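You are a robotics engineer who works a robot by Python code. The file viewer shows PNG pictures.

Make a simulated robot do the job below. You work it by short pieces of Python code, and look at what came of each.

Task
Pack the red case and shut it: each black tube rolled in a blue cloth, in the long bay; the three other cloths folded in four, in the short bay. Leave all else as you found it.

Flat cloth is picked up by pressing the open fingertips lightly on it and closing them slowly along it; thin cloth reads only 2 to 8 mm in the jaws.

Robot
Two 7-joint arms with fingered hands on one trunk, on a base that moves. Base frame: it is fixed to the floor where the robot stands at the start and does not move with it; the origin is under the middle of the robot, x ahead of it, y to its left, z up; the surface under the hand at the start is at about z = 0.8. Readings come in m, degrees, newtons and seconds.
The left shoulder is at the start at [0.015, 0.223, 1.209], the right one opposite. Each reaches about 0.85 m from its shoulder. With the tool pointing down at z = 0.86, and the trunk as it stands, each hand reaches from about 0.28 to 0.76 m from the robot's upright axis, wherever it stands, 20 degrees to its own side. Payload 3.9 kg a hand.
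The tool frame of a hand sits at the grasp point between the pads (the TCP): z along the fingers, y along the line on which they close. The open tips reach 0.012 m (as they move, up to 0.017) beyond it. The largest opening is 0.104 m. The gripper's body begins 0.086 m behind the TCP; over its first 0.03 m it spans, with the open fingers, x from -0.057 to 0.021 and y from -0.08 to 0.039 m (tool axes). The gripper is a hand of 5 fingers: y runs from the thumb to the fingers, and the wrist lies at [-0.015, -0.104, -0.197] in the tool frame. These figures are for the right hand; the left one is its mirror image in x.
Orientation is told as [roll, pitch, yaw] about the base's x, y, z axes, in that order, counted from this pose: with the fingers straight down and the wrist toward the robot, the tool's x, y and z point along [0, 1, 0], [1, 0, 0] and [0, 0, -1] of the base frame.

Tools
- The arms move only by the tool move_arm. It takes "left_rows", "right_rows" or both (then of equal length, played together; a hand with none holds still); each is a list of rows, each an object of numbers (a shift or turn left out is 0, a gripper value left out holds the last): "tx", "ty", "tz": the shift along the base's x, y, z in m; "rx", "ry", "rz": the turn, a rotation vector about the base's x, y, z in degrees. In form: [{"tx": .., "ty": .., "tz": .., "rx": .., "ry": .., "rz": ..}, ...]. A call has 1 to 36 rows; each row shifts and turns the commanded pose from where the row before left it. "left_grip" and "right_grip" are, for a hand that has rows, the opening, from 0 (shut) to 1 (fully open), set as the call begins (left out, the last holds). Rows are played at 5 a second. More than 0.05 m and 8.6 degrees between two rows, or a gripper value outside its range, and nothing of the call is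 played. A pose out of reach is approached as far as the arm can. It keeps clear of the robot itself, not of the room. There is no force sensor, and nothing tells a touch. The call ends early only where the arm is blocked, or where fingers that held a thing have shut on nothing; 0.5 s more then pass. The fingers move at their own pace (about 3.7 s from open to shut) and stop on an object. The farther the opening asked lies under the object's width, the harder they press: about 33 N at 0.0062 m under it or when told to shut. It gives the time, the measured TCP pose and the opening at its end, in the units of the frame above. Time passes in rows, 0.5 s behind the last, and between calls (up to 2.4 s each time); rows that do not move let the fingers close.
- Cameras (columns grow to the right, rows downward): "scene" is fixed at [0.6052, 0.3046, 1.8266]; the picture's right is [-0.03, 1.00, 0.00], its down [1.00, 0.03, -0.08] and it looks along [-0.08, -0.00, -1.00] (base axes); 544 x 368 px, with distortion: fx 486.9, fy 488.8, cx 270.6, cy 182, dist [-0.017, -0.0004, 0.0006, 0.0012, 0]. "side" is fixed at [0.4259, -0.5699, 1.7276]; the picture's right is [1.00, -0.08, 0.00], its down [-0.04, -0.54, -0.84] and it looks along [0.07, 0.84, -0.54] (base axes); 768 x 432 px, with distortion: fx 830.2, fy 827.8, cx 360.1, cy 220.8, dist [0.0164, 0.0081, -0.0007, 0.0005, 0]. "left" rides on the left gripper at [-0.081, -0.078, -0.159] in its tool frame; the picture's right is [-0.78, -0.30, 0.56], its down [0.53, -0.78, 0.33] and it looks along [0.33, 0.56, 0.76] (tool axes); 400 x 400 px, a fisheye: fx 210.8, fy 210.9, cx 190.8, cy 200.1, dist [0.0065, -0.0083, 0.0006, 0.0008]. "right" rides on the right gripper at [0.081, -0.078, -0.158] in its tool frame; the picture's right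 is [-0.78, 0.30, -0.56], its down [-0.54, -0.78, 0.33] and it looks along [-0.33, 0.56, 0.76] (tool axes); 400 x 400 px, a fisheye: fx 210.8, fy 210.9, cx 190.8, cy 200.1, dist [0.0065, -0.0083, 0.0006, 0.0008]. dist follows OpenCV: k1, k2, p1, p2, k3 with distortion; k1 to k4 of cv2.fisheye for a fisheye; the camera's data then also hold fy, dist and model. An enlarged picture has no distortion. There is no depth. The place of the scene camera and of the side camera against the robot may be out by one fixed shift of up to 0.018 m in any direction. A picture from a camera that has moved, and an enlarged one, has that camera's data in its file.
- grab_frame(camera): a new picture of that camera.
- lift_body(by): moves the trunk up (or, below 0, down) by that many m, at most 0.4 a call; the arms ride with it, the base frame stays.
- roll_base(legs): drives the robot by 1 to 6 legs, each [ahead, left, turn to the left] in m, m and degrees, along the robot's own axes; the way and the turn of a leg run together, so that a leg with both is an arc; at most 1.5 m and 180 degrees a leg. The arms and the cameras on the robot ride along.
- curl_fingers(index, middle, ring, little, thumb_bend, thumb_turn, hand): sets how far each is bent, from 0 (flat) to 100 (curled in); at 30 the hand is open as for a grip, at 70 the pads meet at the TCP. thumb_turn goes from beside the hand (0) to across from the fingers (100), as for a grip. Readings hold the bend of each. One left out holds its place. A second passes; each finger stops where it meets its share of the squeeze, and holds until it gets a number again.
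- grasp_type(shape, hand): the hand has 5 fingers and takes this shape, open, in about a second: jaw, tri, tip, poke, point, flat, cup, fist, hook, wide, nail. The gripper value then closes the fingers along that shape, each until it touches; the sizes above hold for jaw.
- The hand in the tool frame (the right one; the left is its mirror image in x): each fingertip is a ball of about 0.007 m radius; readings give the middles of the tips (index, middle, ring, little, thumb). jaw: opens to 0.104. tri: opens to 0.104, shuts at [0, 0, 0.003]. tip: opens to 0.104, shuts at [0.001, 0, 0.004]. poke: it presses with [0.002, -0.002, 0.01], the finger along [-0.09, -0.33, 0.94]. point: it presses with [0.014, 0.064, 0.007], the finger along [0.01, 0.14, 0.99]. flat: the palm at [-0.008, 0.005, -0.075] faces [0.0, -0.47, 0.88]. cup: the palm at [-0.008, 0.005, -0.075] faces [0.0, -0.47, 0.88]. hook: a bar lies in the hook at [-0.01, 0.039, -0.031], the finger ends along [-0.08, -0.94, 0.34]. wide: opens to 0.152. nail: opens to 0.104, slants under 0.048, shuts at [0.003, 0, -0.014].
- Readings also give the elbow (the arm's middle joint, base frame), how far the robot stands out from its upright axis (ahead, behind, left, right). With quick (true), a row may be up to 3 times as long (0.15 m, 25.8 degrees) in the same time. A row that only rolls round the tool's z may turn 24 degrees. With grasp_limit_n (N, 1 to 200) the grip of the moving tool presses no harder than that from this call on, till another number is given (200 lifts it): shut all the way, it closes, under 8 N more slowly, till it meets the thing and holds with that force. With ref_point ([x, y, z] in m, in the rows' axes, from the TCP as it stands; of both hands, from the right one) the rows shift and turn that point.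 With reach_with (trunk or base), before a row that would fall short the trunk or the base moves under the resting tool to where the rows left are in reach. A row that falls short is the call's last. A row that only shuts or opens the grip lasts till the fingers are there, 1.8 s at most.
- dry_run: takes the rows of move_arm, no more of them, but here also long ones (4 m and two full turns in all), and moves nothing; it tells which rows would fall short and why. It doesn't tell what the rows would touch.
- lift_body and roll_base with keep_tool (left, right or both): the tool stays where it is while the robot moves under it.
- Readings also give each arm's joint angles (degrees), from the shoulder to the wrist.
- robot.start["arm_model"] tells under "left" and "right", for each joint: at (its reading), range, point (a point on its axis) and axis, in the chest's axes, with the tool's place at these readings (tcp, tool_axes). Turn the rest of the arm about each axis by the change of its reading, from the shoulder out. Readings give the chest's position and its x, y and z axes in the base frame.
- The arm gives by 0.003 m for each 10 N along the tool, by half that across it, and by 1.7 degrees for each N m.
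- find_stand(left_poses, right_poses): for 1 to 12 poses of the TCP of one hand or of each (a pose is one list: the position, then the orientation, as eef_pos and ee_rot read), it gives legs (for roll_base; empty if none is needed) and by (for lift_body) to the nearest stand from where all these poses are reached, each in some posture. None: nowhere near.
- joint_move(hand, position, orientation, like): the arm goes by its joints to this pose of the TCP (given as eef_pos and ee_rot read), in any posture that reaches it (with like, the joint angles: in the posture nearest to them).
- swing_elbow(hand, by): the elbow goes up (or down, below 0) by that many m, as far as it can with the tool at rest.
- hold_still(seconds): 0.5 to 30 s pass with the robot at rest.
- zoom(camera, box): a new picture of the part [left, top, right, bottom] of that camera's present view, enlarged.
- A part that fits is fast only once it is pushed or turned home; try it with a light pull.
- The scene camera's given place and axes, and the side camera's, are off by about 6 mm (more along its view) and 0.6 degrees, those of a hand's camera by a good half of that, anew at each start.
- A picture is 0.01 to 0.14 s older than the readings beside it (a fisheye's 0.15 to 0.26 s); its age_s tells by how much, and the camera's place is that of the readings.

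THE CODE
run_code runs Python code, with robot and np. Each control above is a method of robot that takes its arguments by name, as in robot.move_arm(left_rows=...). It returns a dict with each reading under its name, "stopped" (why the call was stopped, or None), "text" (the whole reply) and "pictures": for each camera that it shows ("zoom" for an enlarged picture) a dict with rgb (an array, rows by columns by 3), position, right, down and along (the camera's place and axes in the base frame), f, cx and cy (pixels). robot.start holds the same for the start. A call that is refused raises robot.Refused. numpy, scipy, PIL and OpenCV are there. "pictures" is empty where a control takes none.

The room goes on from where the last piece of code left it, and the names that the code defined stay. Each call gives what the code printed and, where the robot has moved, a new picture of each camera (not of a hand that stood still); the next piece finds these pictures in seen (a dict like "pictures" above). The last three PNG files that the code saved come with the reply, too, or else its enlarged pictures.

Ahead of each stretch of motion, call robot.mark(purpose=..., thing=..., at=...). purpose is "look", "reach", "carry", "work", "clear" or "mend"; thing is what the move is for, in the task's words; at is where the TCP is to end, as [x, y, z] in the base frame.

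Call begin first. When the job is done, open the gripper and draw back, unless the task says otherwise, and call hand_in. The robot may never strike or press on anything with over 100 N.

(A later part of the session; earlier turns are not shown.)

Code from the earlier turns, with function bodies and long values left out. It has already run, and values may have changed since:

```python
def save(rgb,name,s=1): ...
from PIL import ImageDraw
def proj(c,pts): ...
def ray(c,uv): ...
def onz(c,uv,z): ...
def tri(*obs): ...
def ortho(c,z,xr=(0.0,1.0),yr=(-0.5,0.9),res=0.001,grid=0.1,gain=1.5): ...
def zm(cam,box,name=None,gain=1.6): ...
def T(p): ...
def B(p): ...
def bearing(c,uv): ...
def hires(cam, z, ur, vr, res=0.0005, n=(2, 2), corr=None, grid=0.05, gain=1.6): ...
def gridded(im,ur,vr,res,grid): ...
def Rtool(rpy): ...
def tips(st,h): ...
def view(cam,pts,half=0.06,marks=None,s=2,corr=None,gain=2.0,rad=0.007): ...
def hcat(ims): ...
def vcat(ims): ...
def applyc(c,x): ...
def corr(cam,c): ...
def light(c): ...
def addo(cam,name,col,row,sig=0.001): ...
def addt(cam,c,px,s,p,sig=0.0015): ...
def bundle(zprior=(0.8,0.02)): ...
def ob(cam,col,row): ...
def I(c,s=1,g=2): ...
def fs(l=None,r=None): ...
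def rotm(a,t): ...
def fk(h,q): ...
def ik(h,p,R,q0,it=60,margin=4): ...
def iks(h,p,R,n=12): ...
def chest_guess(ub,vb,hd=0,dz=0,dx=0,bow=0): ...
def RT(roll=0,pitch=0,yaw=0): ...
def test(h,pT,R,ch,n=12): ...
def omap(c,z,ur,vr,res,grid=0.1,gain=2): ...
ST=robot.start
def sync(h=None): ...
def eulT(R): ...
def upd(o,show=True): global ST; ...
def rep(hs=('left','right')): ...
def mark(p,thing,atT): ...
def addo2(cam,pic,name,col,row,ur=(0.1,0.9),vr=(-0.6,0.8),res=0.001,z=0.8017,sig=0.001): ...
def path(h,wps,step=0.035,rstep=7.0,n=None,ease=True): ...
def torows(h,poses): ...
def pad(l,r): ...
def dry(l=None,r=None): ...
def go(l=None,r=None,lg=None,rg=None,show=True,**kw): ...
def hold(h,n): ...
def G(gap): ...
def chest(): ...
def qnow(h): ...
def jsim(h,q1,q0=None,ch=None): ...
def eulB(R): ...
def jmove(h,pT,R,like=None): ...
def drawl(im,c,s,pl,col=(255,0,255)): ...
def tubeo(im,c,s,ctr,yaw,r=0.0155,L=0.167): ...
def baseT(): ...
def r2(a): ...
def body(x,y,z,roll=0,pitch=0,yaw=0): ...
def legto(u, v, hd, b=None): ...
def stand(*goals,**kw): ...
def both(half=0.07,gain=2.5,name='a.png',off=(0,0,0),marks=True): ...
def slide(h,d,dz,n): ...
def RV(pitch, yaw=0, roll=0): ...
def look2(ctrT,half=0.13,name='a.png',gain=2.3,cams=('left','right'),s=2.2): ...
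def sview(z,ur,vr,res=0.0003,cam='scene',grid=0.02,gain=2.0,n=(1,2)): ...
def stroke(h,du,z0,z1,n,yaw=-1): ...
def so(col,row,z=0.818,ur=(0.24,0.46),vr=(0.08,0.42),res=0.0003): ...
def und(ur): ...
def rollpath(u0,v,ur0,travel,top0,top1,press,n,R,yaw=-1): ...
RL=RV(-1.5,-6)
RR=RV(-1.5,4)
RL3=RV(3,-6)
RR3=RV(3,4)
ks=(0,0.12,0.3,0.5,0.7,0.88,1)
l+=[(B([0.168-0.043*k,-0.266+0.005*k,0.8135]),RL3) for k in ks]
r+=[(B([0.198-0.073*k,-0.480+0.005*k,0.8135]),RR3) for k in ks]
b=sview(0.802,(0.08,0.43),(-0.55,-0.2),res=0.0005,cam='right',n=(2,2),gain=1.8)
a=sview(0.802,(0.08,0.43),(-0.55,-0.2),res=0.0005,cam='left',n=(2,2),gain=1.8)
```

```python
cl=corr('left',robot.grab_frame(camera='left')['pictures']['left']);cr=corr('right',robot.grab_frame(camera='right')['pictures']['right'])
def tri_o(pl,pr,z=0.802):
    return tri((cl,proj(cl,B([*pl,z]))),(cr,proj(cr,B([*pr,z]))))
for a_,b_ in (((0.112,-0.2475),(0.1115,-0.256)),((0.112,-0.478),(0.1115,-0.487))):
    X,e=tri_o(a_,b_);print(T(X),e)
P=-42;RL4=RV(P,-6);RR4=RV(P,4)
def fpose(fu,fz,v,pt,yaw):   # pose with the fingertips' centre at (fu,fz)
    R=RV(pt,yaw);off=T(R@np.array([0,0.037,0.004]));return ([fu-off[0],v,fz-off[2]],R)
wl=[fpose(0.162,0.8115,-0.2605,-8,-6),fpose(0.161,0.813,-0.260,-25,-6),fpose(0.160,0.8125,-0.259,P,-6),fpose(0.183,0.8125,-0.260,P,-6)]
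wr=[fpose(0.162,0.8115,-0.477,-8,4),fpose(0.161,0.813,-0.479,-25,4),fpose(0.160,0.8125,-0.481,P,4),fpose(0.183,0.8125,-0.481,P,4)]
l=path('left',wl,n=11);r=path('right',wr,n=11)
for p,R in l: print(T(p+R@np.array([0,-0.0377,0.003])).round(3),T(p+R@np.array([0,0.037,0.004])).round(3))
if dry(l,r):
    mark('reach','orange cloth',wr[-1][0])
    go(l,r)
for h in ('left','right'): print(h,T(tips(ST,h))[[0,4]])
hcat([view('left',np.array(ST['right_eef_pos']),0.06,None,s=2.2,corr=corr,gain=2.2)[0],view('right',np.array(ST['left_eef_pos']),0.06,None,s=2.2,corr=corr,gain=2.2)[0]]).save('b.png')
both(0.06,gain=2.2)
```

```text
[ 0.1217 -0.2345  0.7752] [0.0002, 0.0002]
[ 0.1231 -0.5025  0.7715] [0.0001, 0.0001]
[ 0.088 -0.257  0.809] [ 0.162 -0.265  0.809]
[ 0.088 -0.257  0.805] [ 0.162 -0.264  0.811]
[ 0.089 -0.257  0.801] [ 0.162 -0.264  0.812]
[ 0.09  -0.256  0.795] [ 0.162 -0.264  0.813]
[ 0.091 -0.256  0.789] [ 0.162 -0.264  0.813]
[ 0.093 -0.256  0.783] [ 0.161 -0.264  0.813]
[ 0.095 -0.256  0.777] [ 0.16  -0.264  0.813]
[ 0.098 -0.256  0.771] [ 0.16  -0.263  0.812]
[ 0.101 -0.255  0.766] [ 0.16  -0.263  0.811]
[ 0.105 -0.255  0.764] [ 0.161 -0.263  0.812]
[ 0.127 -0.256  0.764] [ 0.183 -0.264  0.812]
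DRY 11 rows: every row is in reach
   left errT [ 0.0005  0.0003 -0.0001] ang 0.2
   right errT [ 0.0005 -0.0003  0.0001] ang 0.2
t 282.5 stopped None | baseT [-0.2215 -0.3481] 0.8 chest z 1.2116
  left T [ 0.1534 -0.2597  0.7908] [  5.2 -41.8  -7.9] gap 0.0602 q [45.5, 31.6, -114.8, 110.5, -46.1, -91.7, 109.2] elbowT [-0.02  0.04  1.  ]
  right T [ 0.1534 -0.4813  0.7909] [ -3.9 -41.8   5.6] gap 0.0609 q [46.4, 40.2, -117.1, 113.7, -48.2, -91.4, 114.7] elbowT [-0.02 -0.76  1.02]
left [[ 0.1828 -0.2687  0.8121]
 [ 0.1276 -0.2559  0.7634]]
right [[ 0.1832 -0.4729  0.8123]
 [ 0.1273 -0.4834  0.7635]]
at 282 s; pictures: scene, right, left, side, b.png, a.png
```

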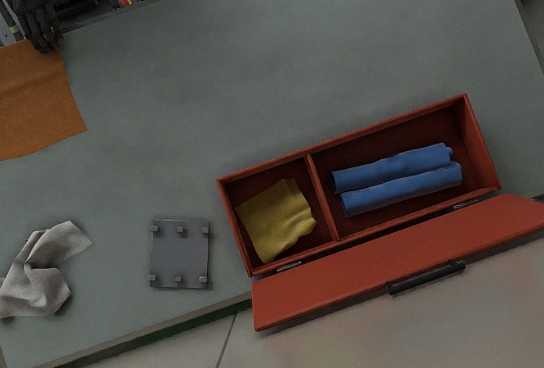

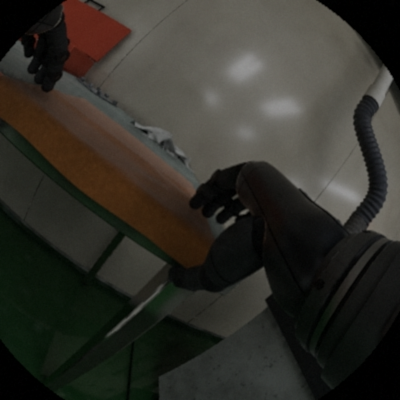

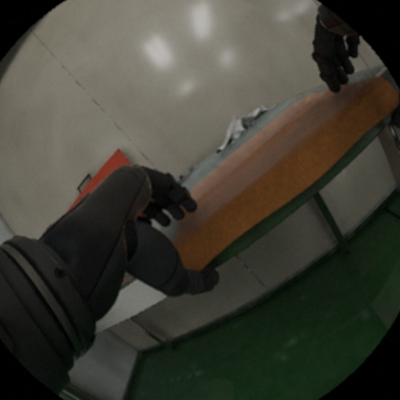

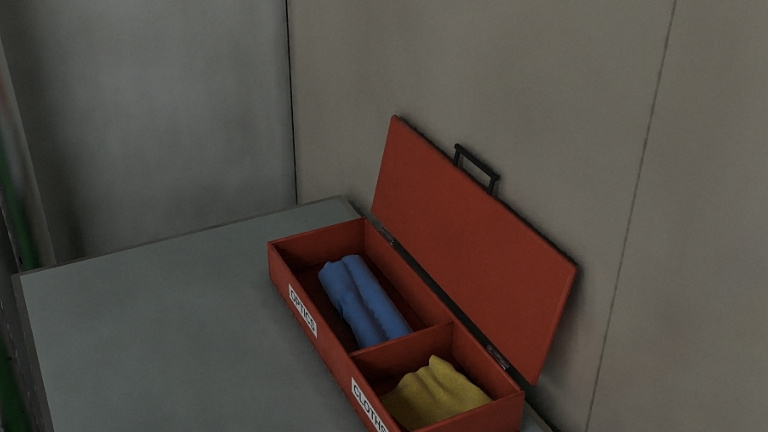

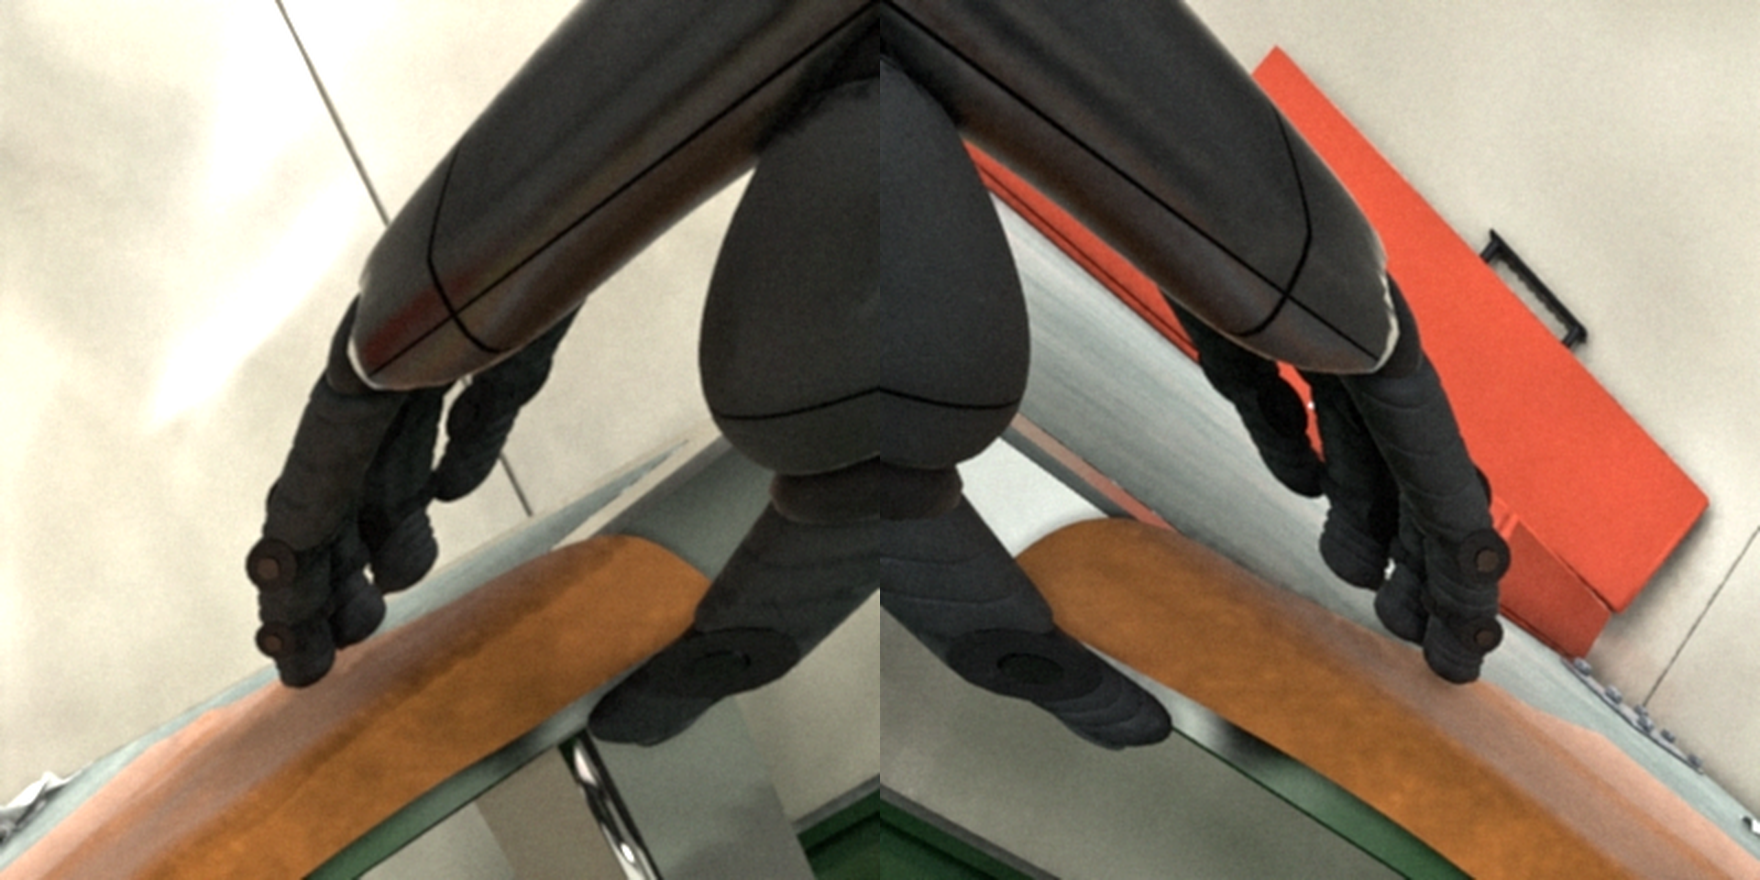

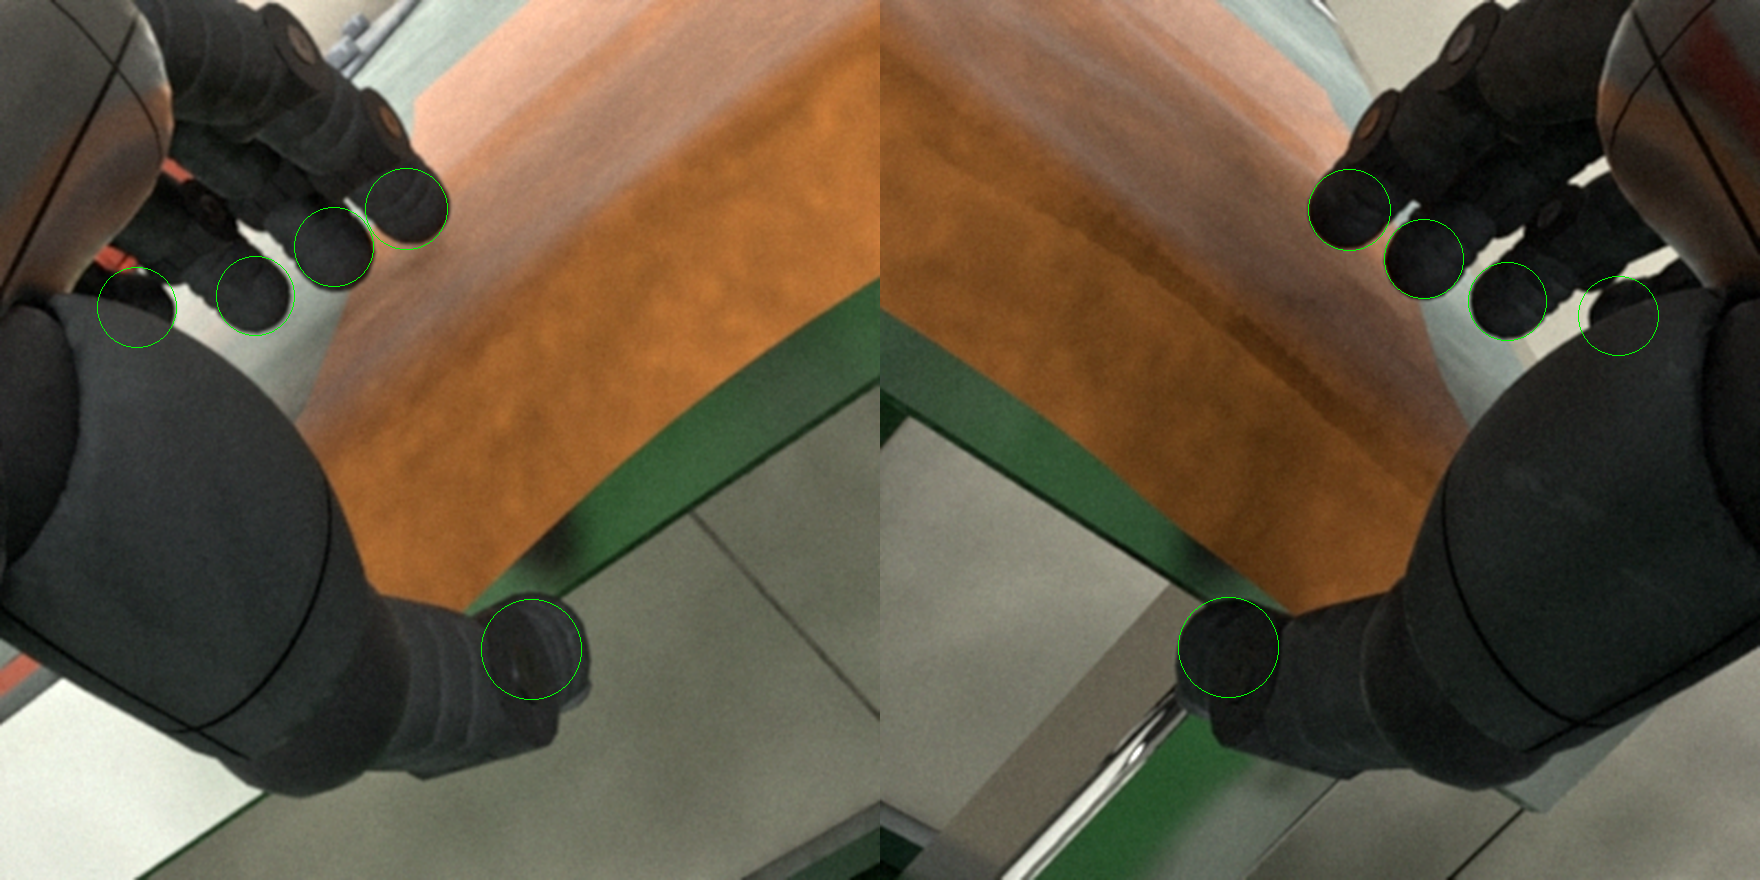

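```python
def tpose(tu,tz,v,pt,yaw,half=0.0377):
    R=RV(pt,yaw);off=T(R@np.array([0,-half,0.003]));return ([tu-off[0],v,tz-off[2]],R)
seq=[(0.1303,0.7655),(0.1303,0.772),(0.1285,0.781),(0.126,0.791),(0.124,0.800)]
l=[(B(p),R) for p,R in [tpose(a,b,-0.2595,P,-6) for a,b in seq]];r=[(B(p),R) for p,R in [tpose(a,b,-0.4815,P,4) for a,b in seq]]
if dry(l,r):
    mark('reach','orange cloth',T(r[-1][0]))
    go(l,r)
for h in ('left','right'): print(h,T(tips(ST,h))[[0,4]])
hcat([view('left',np.array(ST['right_eef_pos']),0.06,None,s=2.2,corr=corr,gain=2.4)[0],view('right',np.array(ST['left_eef_pos']),0.06,None,s=2.2,corr=corr,gain=2.4)[0]]).save('b.png')
both(0.06,gain=2.2)
```

```text
DRY 5 rows: every row is in reach
   left errT [ 0.0004 -0.0002 -0.0002] ang 0.2
   right errT [ 0.0001  0.     -0.0004] ang 0.2
t 284.6 stopped None | baseT [-0.2215 -0.3481] 0.8 chest z 1.2104
  left T [ 0.1502 -0.2597  0.8271] [  5.2 -41.8  -7.9] gap 0.0602 q [48.2, 33.4, -114.1, 118.1, -44.2, -94.2, 104.7] elbowT [-0.01  0.05  1.01]
  right T [ 0.15   -0.4815  0.827 ] [ -3.9 -41.8   5.6] gap 0.0609 q [49.2, 42.7, -116.7, 121.4, -46.7, -93.2, 110.3] elbowT [-0.02 -0.77  1.03]
left [[ 0.1796 -0.2686  0.8484]
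 [ 0.1244 -0.2558  0.7997]]
right [[ 0.1798 -0.4731  0.8484]
 [ 0.1239 -0.4837  0.7996]]
at 285 s; pictures: scene, right, left, side, b.png, a.png
```

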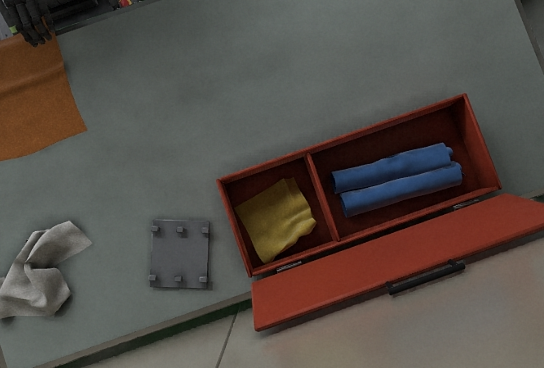

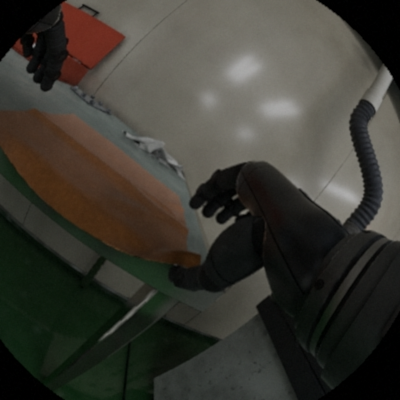

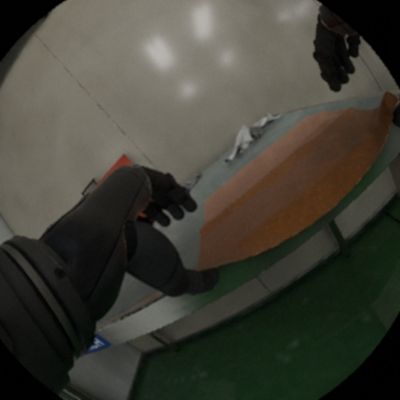

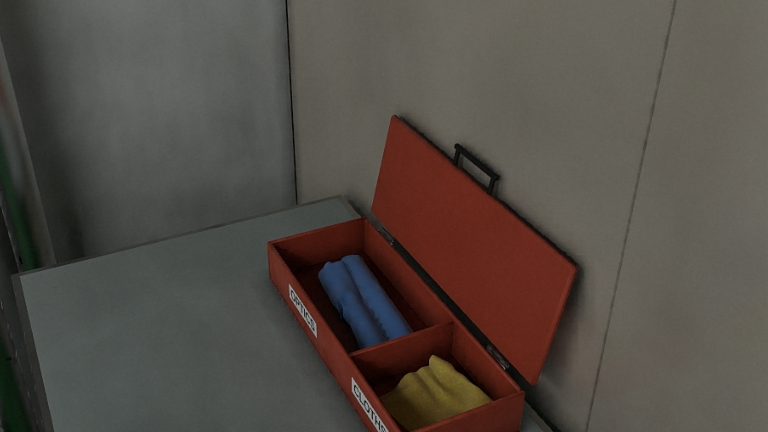

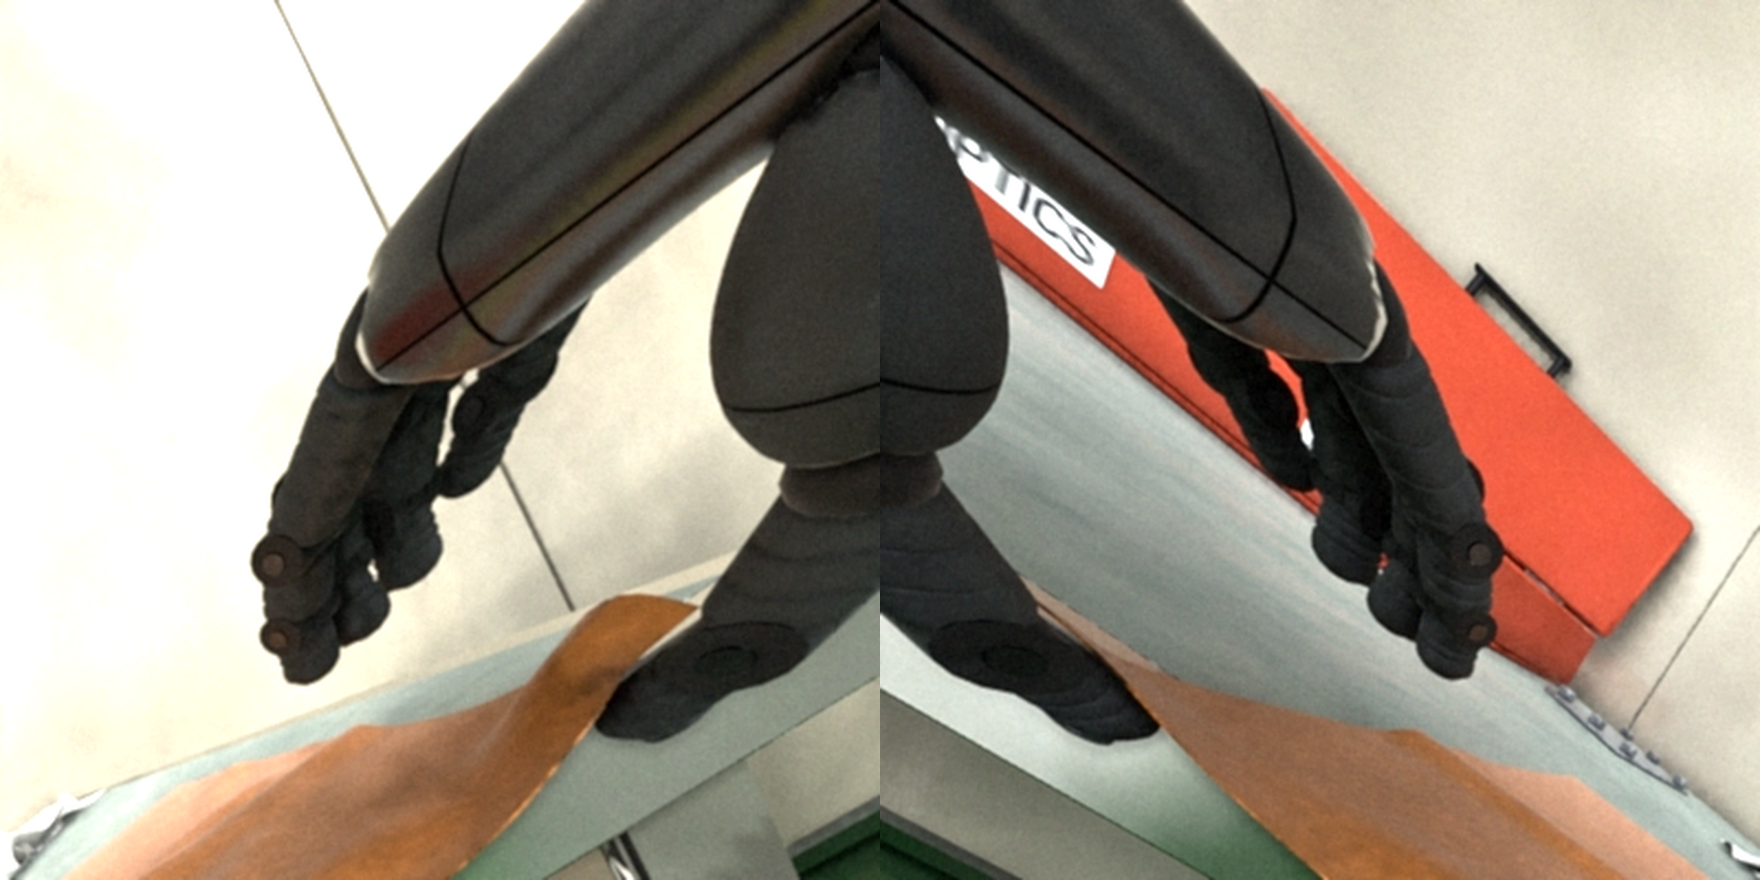

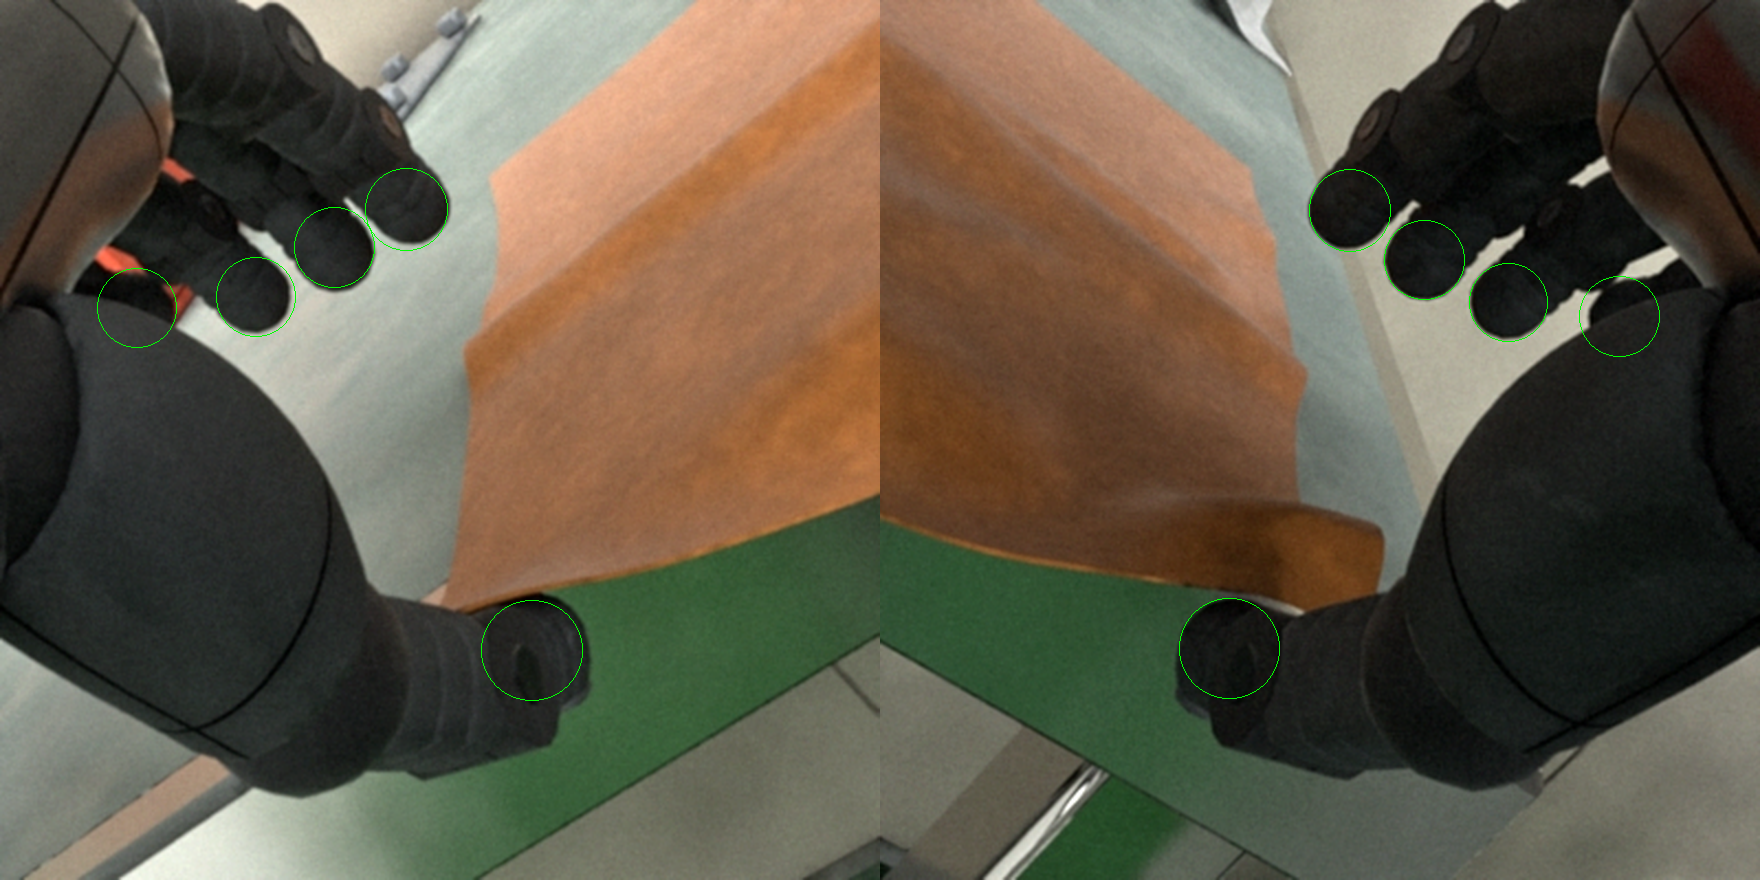

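```python
imA,cA=view('left',B([0.125,-0.47,0.805]),0.045,None,s=2.3,corr=corr,gain=2.6)
imB,cB=view('right',B([0.125,-0.47,0.805]),0.045,None,s=2.3,corr=corr,gain=2.6)
imC,cC=view('left',B([0.125,-0.27,0.805]),0.045,None,s=2.3,corr=corr,gain=2.6)
imD,cD=view('right',B([0.125,-0.27,0.805]),0.045,None,s=2.3,corr=corr,gain=2.6)
def ov(im,c,v0,s=2.3):
    d=ImageDraw.Draw(im)
    for u,col in ((0.11,(255,0,0)),(0.12,(0,255,0)),(0.13,(0,200,255))):
        pts=[tuple((proj(c,B([u,v,0.808]))[0]+.5)*s-.5) for v in np.linspace(v0-0.025,v0+0.025,11)]
        d.line(pts,fill=col,width=1);d.ellipse([pts[5][0]-4,pts[5][1]-4,pts[5][0]+4,pts[5][1]+4],outline=col)
    return im
hcat([ov(imA,cA,-0.4837),ov(imB,cB,-0.4837)]).save('a.png');hcat([ov(imC,cC,-0.256),ov(imD,cD,-0.256)]).save('b.png')
print(T(np.array(cA['position'])),T(np.array(cB['position'])))
sview(0.804,(0.08,0.40),(-0.46,-0.2),res=0.0004,cam='scene',n=(1,1),gain=1.8).save('c.png')
```

```text
[-0.0235 -0.3333  0.8897] [-0.0231 -0.4033  0.8879]
at 285 s; pictures: a.png, b.png, c.png
```

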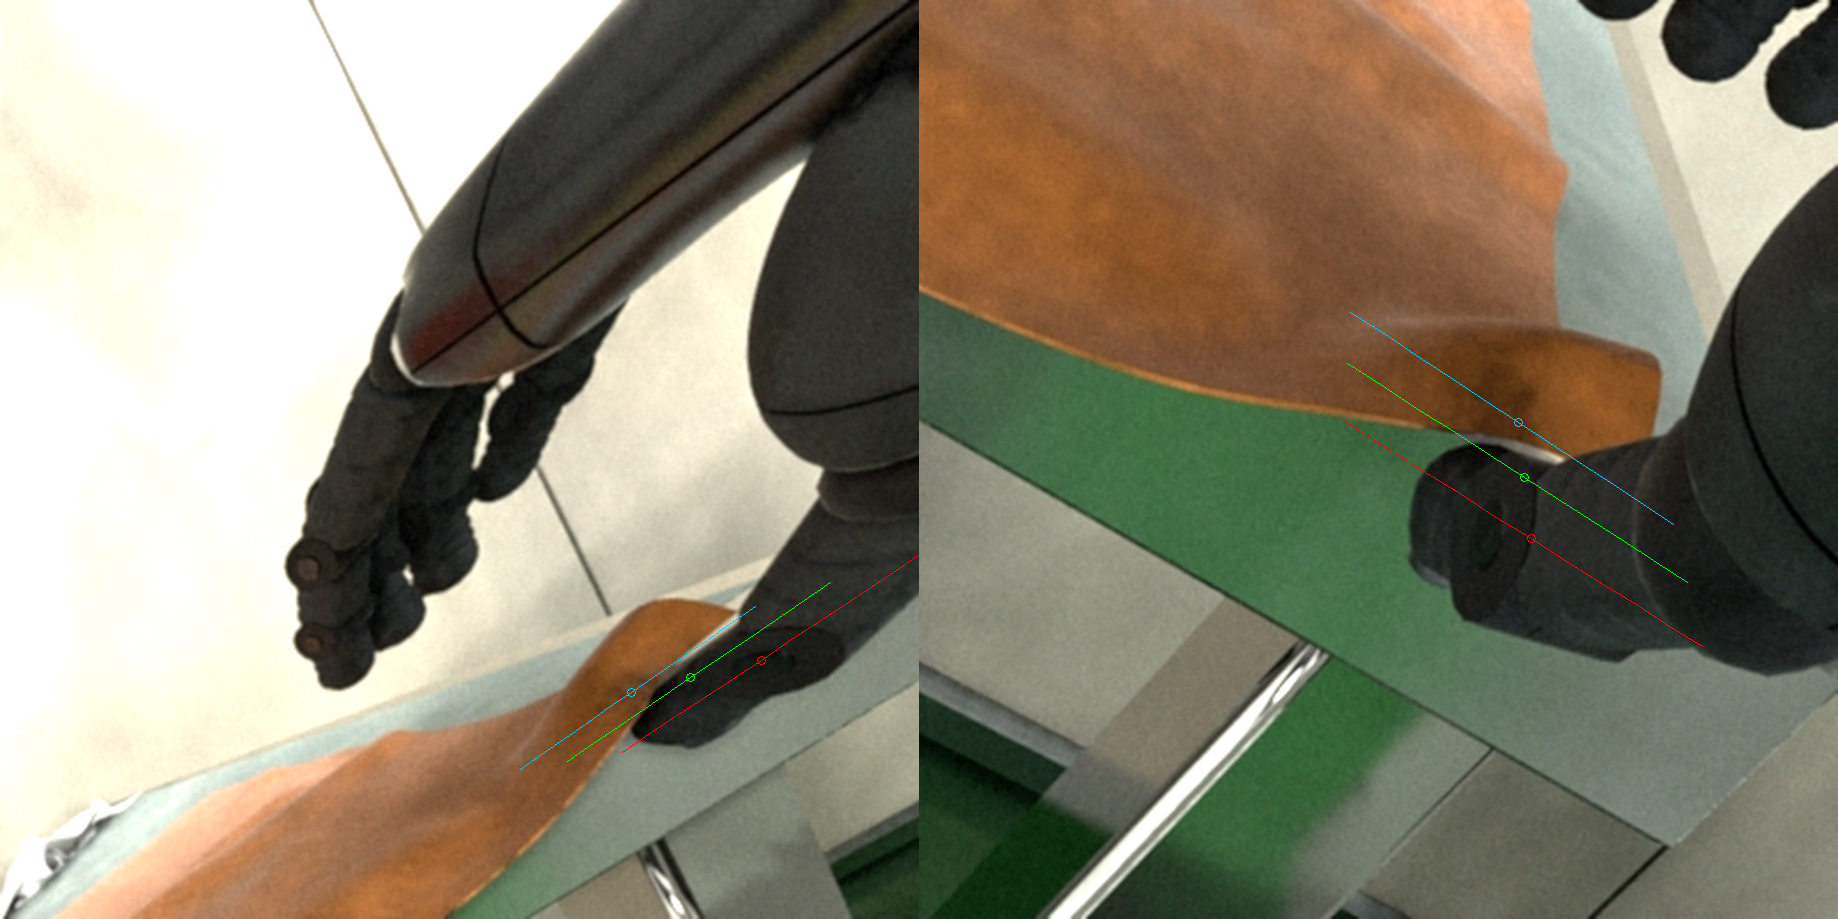

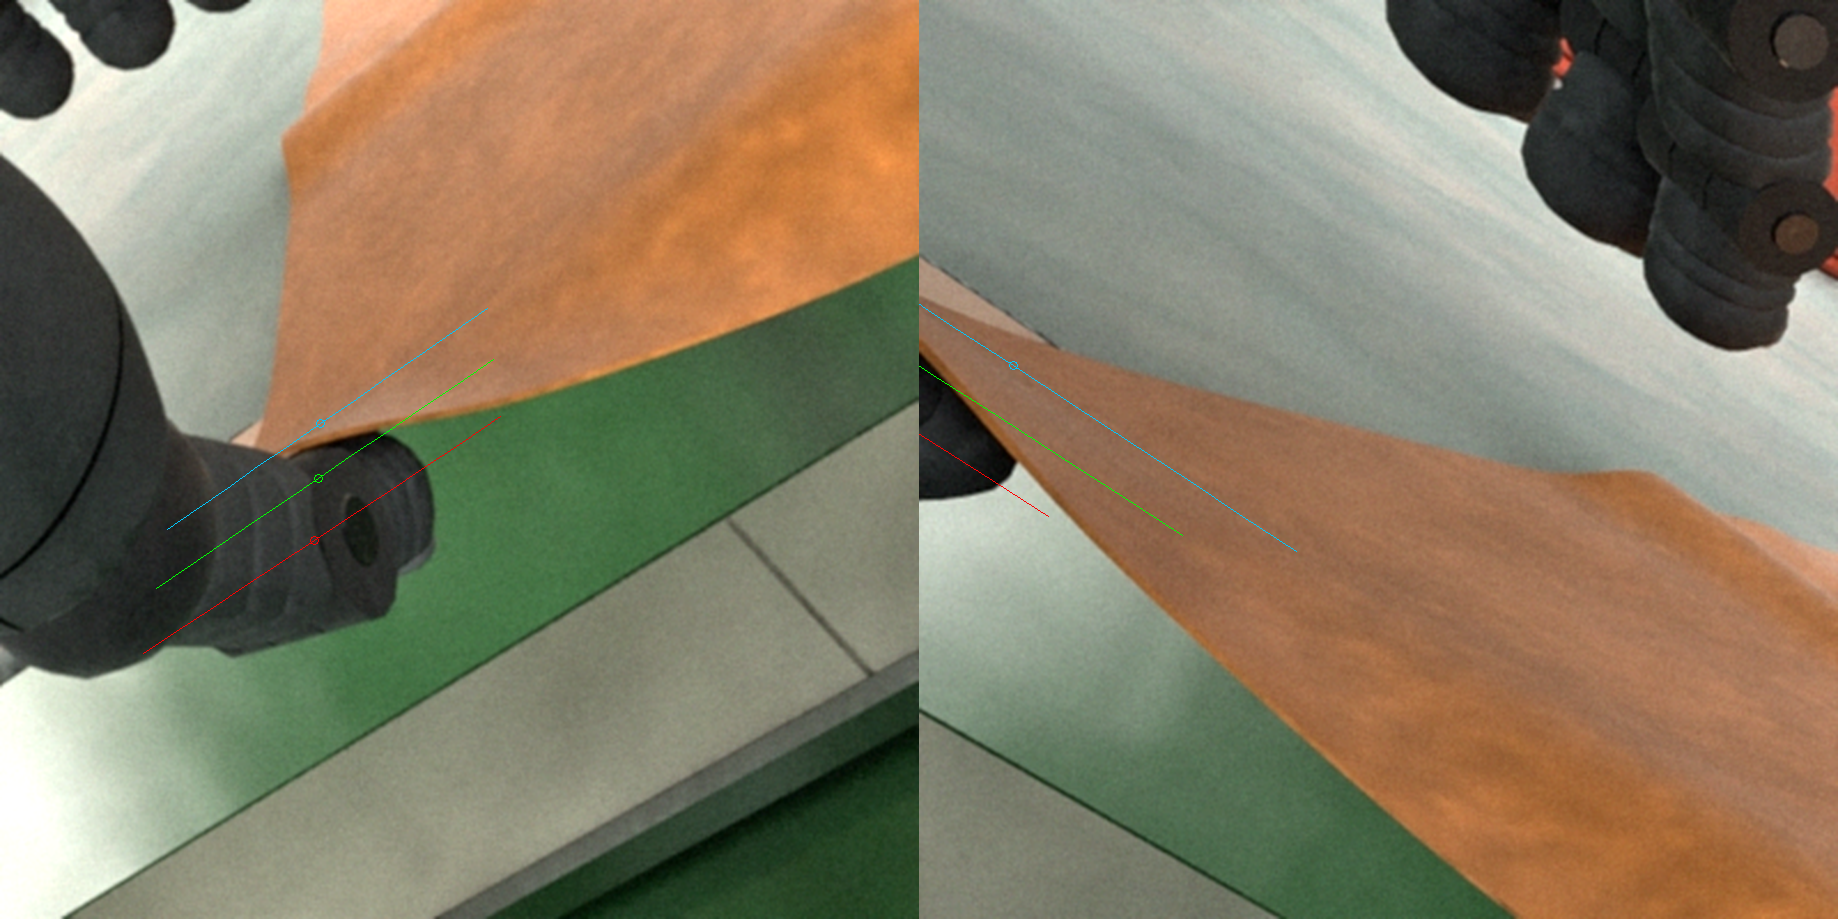

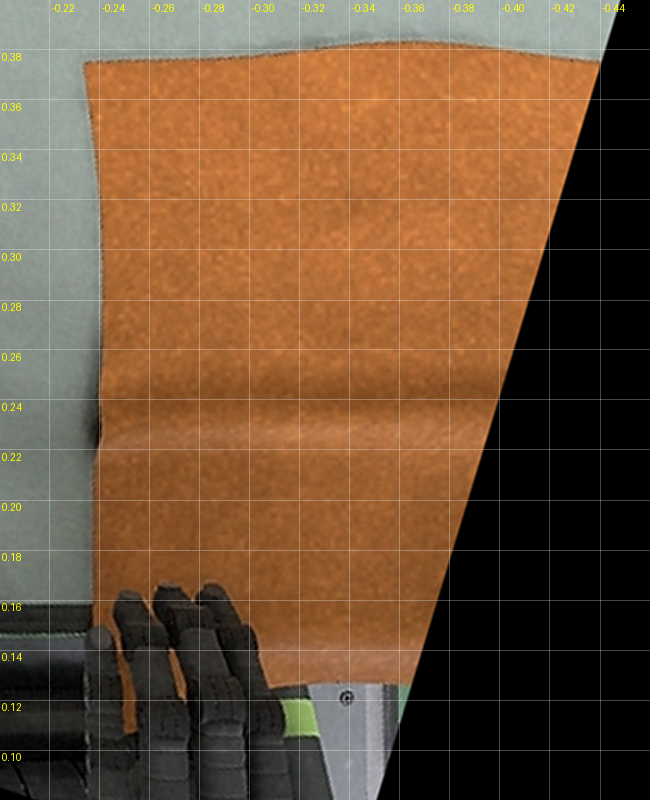

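```python
l=path('left',[([0.127,-0.2575,0.8175],RL4)],n=9,ease=False);l+=[l[-1]]*3
r=path('right',[([0.130,-0.483,0.8195],RR4)],n=9,ease=False);r+=[r[-1]]*3
if dry(l,r):
    mark('reach','orange cloth',[0.130,-0.483,0.8195])
    go(l,r,lg=0,rg=0)
for h in ('left','right'): print(h,np.array(ST[h+'_fingertips'])[[0,1,4]])
hcat([view('left',np.array(ST['right_eef_pos']),0.05,None,s=2.2,corr=corr,gain=2.4)[0],view('right',np.array(ST['left_eef_pos']),0.05,None,s=2.2,corr=corr,gain=2.4)[0]]).save('b.png')
both(0.05,gain=2.4,marks=False)
```

```text
DRY 12 rows: every row is in reach
   left errT [-0.0002  0.0001  0.    ] ang 0.2
   right errT [ 0.0005  0.0004 -0.0002] ang 0.2
t 287.5 stopped None | baseT [-0.2215 -0.3481] 0.8 chest z 1.2114
  left T [ 0.1268 -0.2574  0.8175] [  5.2 -41.8  -7.9] gap 0.0 q [45.8, 33.2, -116.4, 118.3, -47.4, -96.7, 105.5] elbowT [-0.02  0.05  1.  ]
  right T [ 0.1305 -0.4826  0.8193] [ -3.8 -41.9   5.6] gap 0.0 q [46.4, 42.5, -117.7, 121.4, -49.7, -95.1, 110.6] elbowT [-0.03 -0.77  1.03]
left [[-0.0062  0.0044  0.0048]
 [ 0.0102 -0.0002  0.0051]
 [ 0.     -0.0064  0.0045]]
right [[ 0.0063  0.0014  0.0038]
 [-0.0133  0.0019  0.0037]
 [-0.0026 -0.0023  0.0028]]
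at 288 s; pictures: scene, right, left, side, b.png, a.png
```

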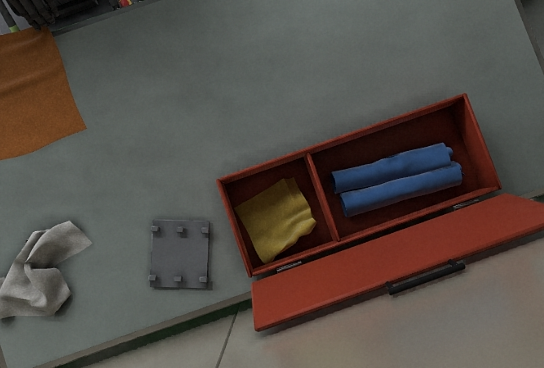

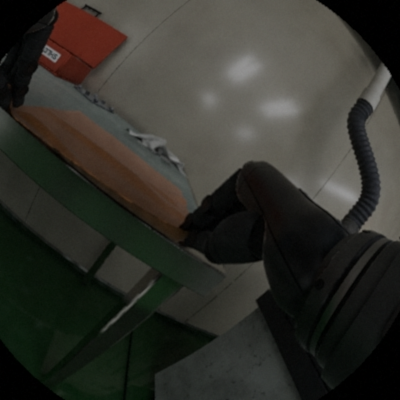

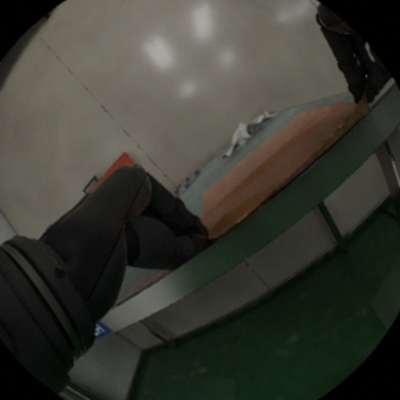

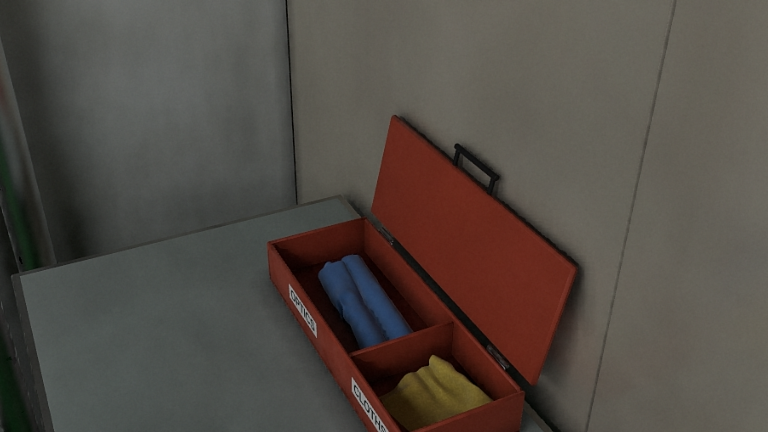

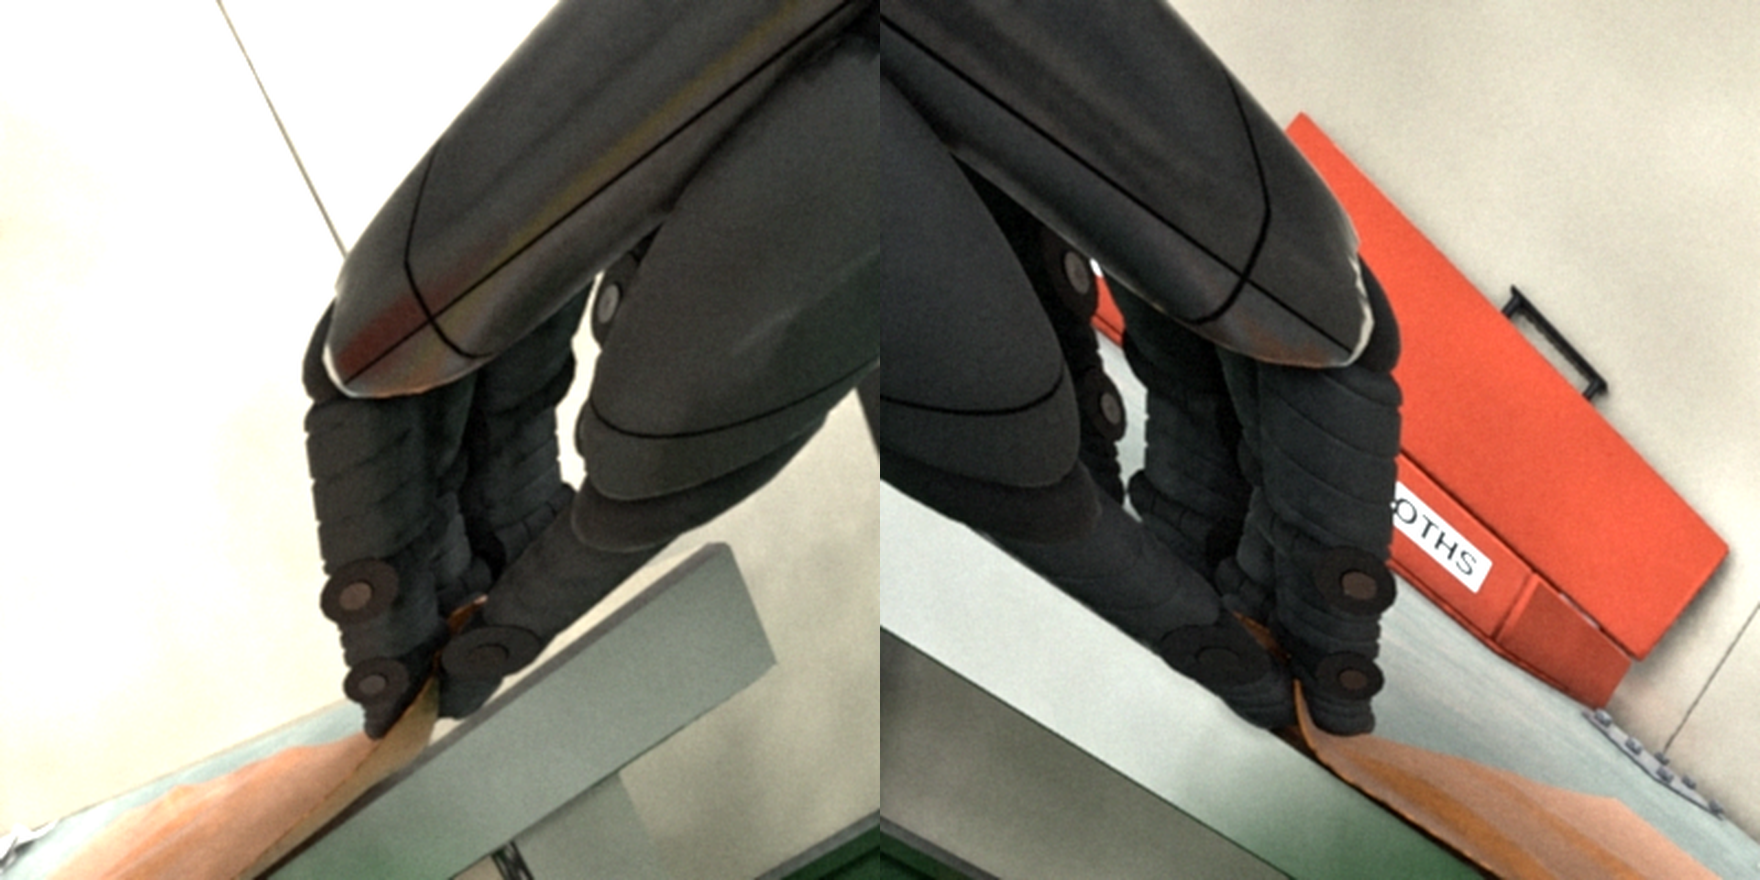

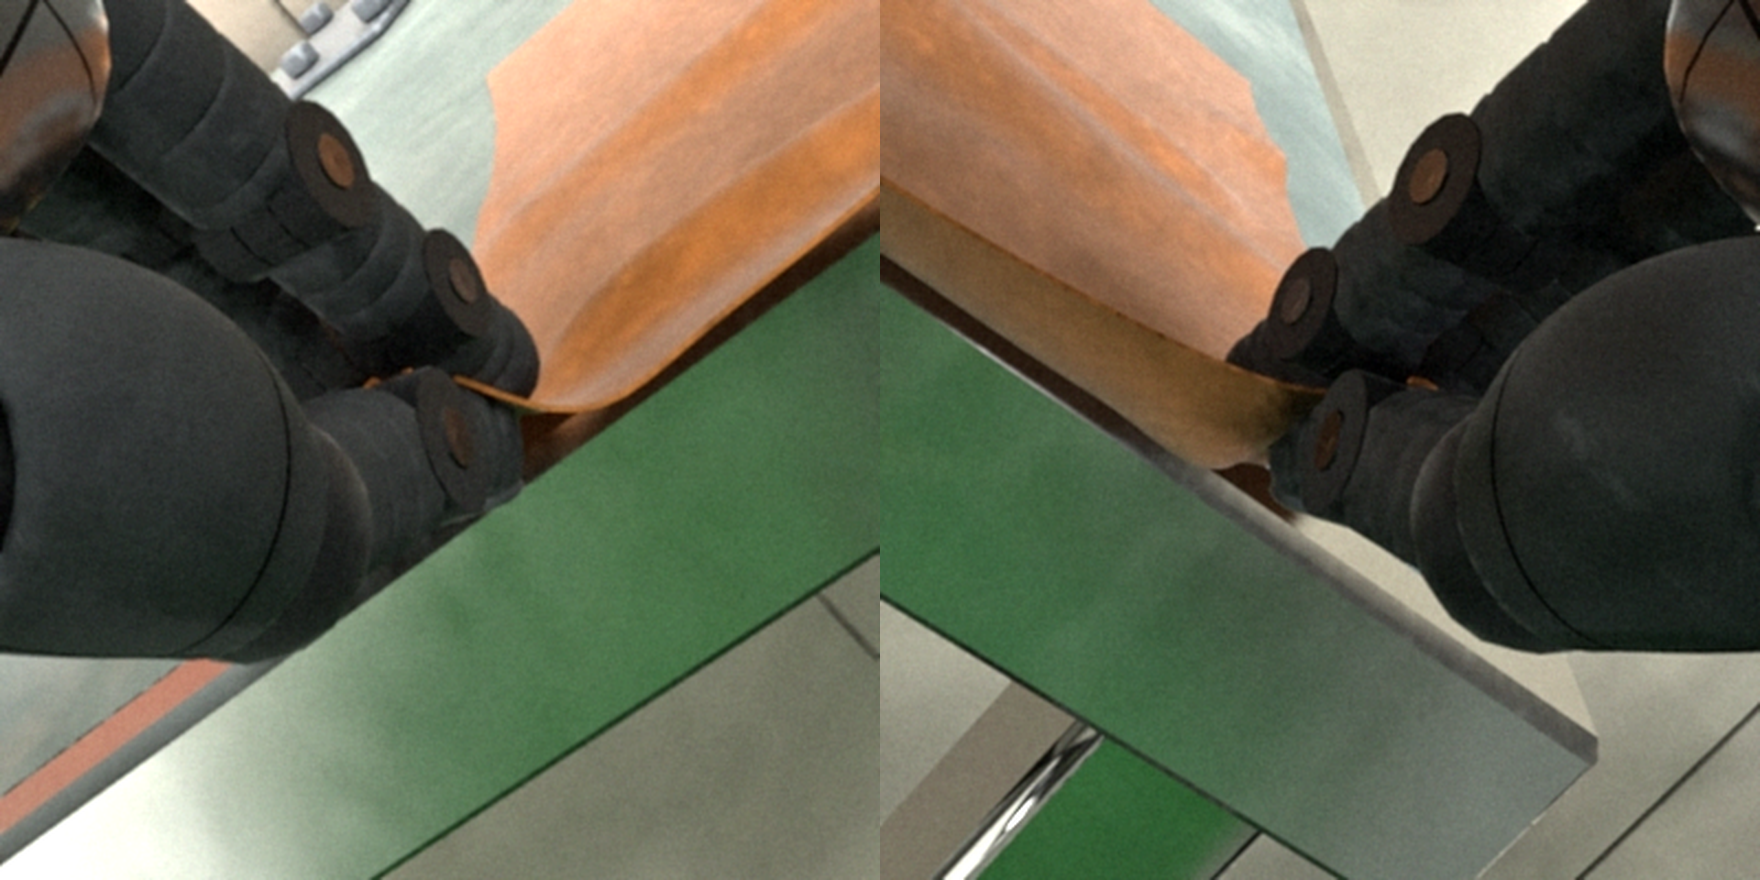

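```python
W=[(0.150,0.850,-38),(0.200,0.888,-28),(0.255,0.897,-16),(0.308,0.872,-3),(0.340,0.842,6),(0.354,0.822,10)]
l=path('left',[([u,-0.2570,z],RV(p,-6)) for u,z,p in W],n=18)
r=path('right',[([u,-0.4835,z],RV(p,4)) for u,z,p in W],n=18)
if dry(l,r):
    mark('work','orange cloth',[0.354,-0.4835,0.822])
    go(l,r)
b=sview(0.804,(0.15,0.45),(-0.55,-0.2),res=0.0004,cam='right',n=(2,2),gain=1.8)
a=sview(0.804,(0.15,0.45),(-0.55,-0.2),res=0.0004,cam='left',n=(2,2),gain=1.8)
hcat([a,b]).save('a.png')
hcat([view('left',np.array(ST['right_eef_pos']),0.05,None,s=2.2,corr=corr,gain=2.4)[0],view('right',np.array(ST['left_eef_pos']),0.05,None,s=2.2,corr=corr,gain=2.4)[0]]).save('b.png')
```

```text
DRY 18 rows: every row is in reach
   left errT [ 0.001  -0.0002 -0.0006] ang 0.1
   right errT [ 0.0012  0.0002 -0.0013] ang 0.2
t 292.9 stopped None | baseT [-0.2215 -0.3481] 0.8 chest z 1.2112
  left T [ 0.355  -0.2572  0.8214] [-1.  10.  -6.1] gap 0.0 q [72.6, 21.0, -92.0, 70.1, 55.0, -57.3, 53.2] elbowT [ 0.08 -0.02  1.11]
  right T [ 0.3552 -0.4833  0.8207] [ 0.9 10.   4.2] gap 0.0 q [76.6, 29.5, -99.2, 75.0, 58.7, -53.0, 56.0] elbowT [ 0.08 -0.71  1.14]
at 293 s; pictures: scene, right, left, side, a.png, b.png
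```

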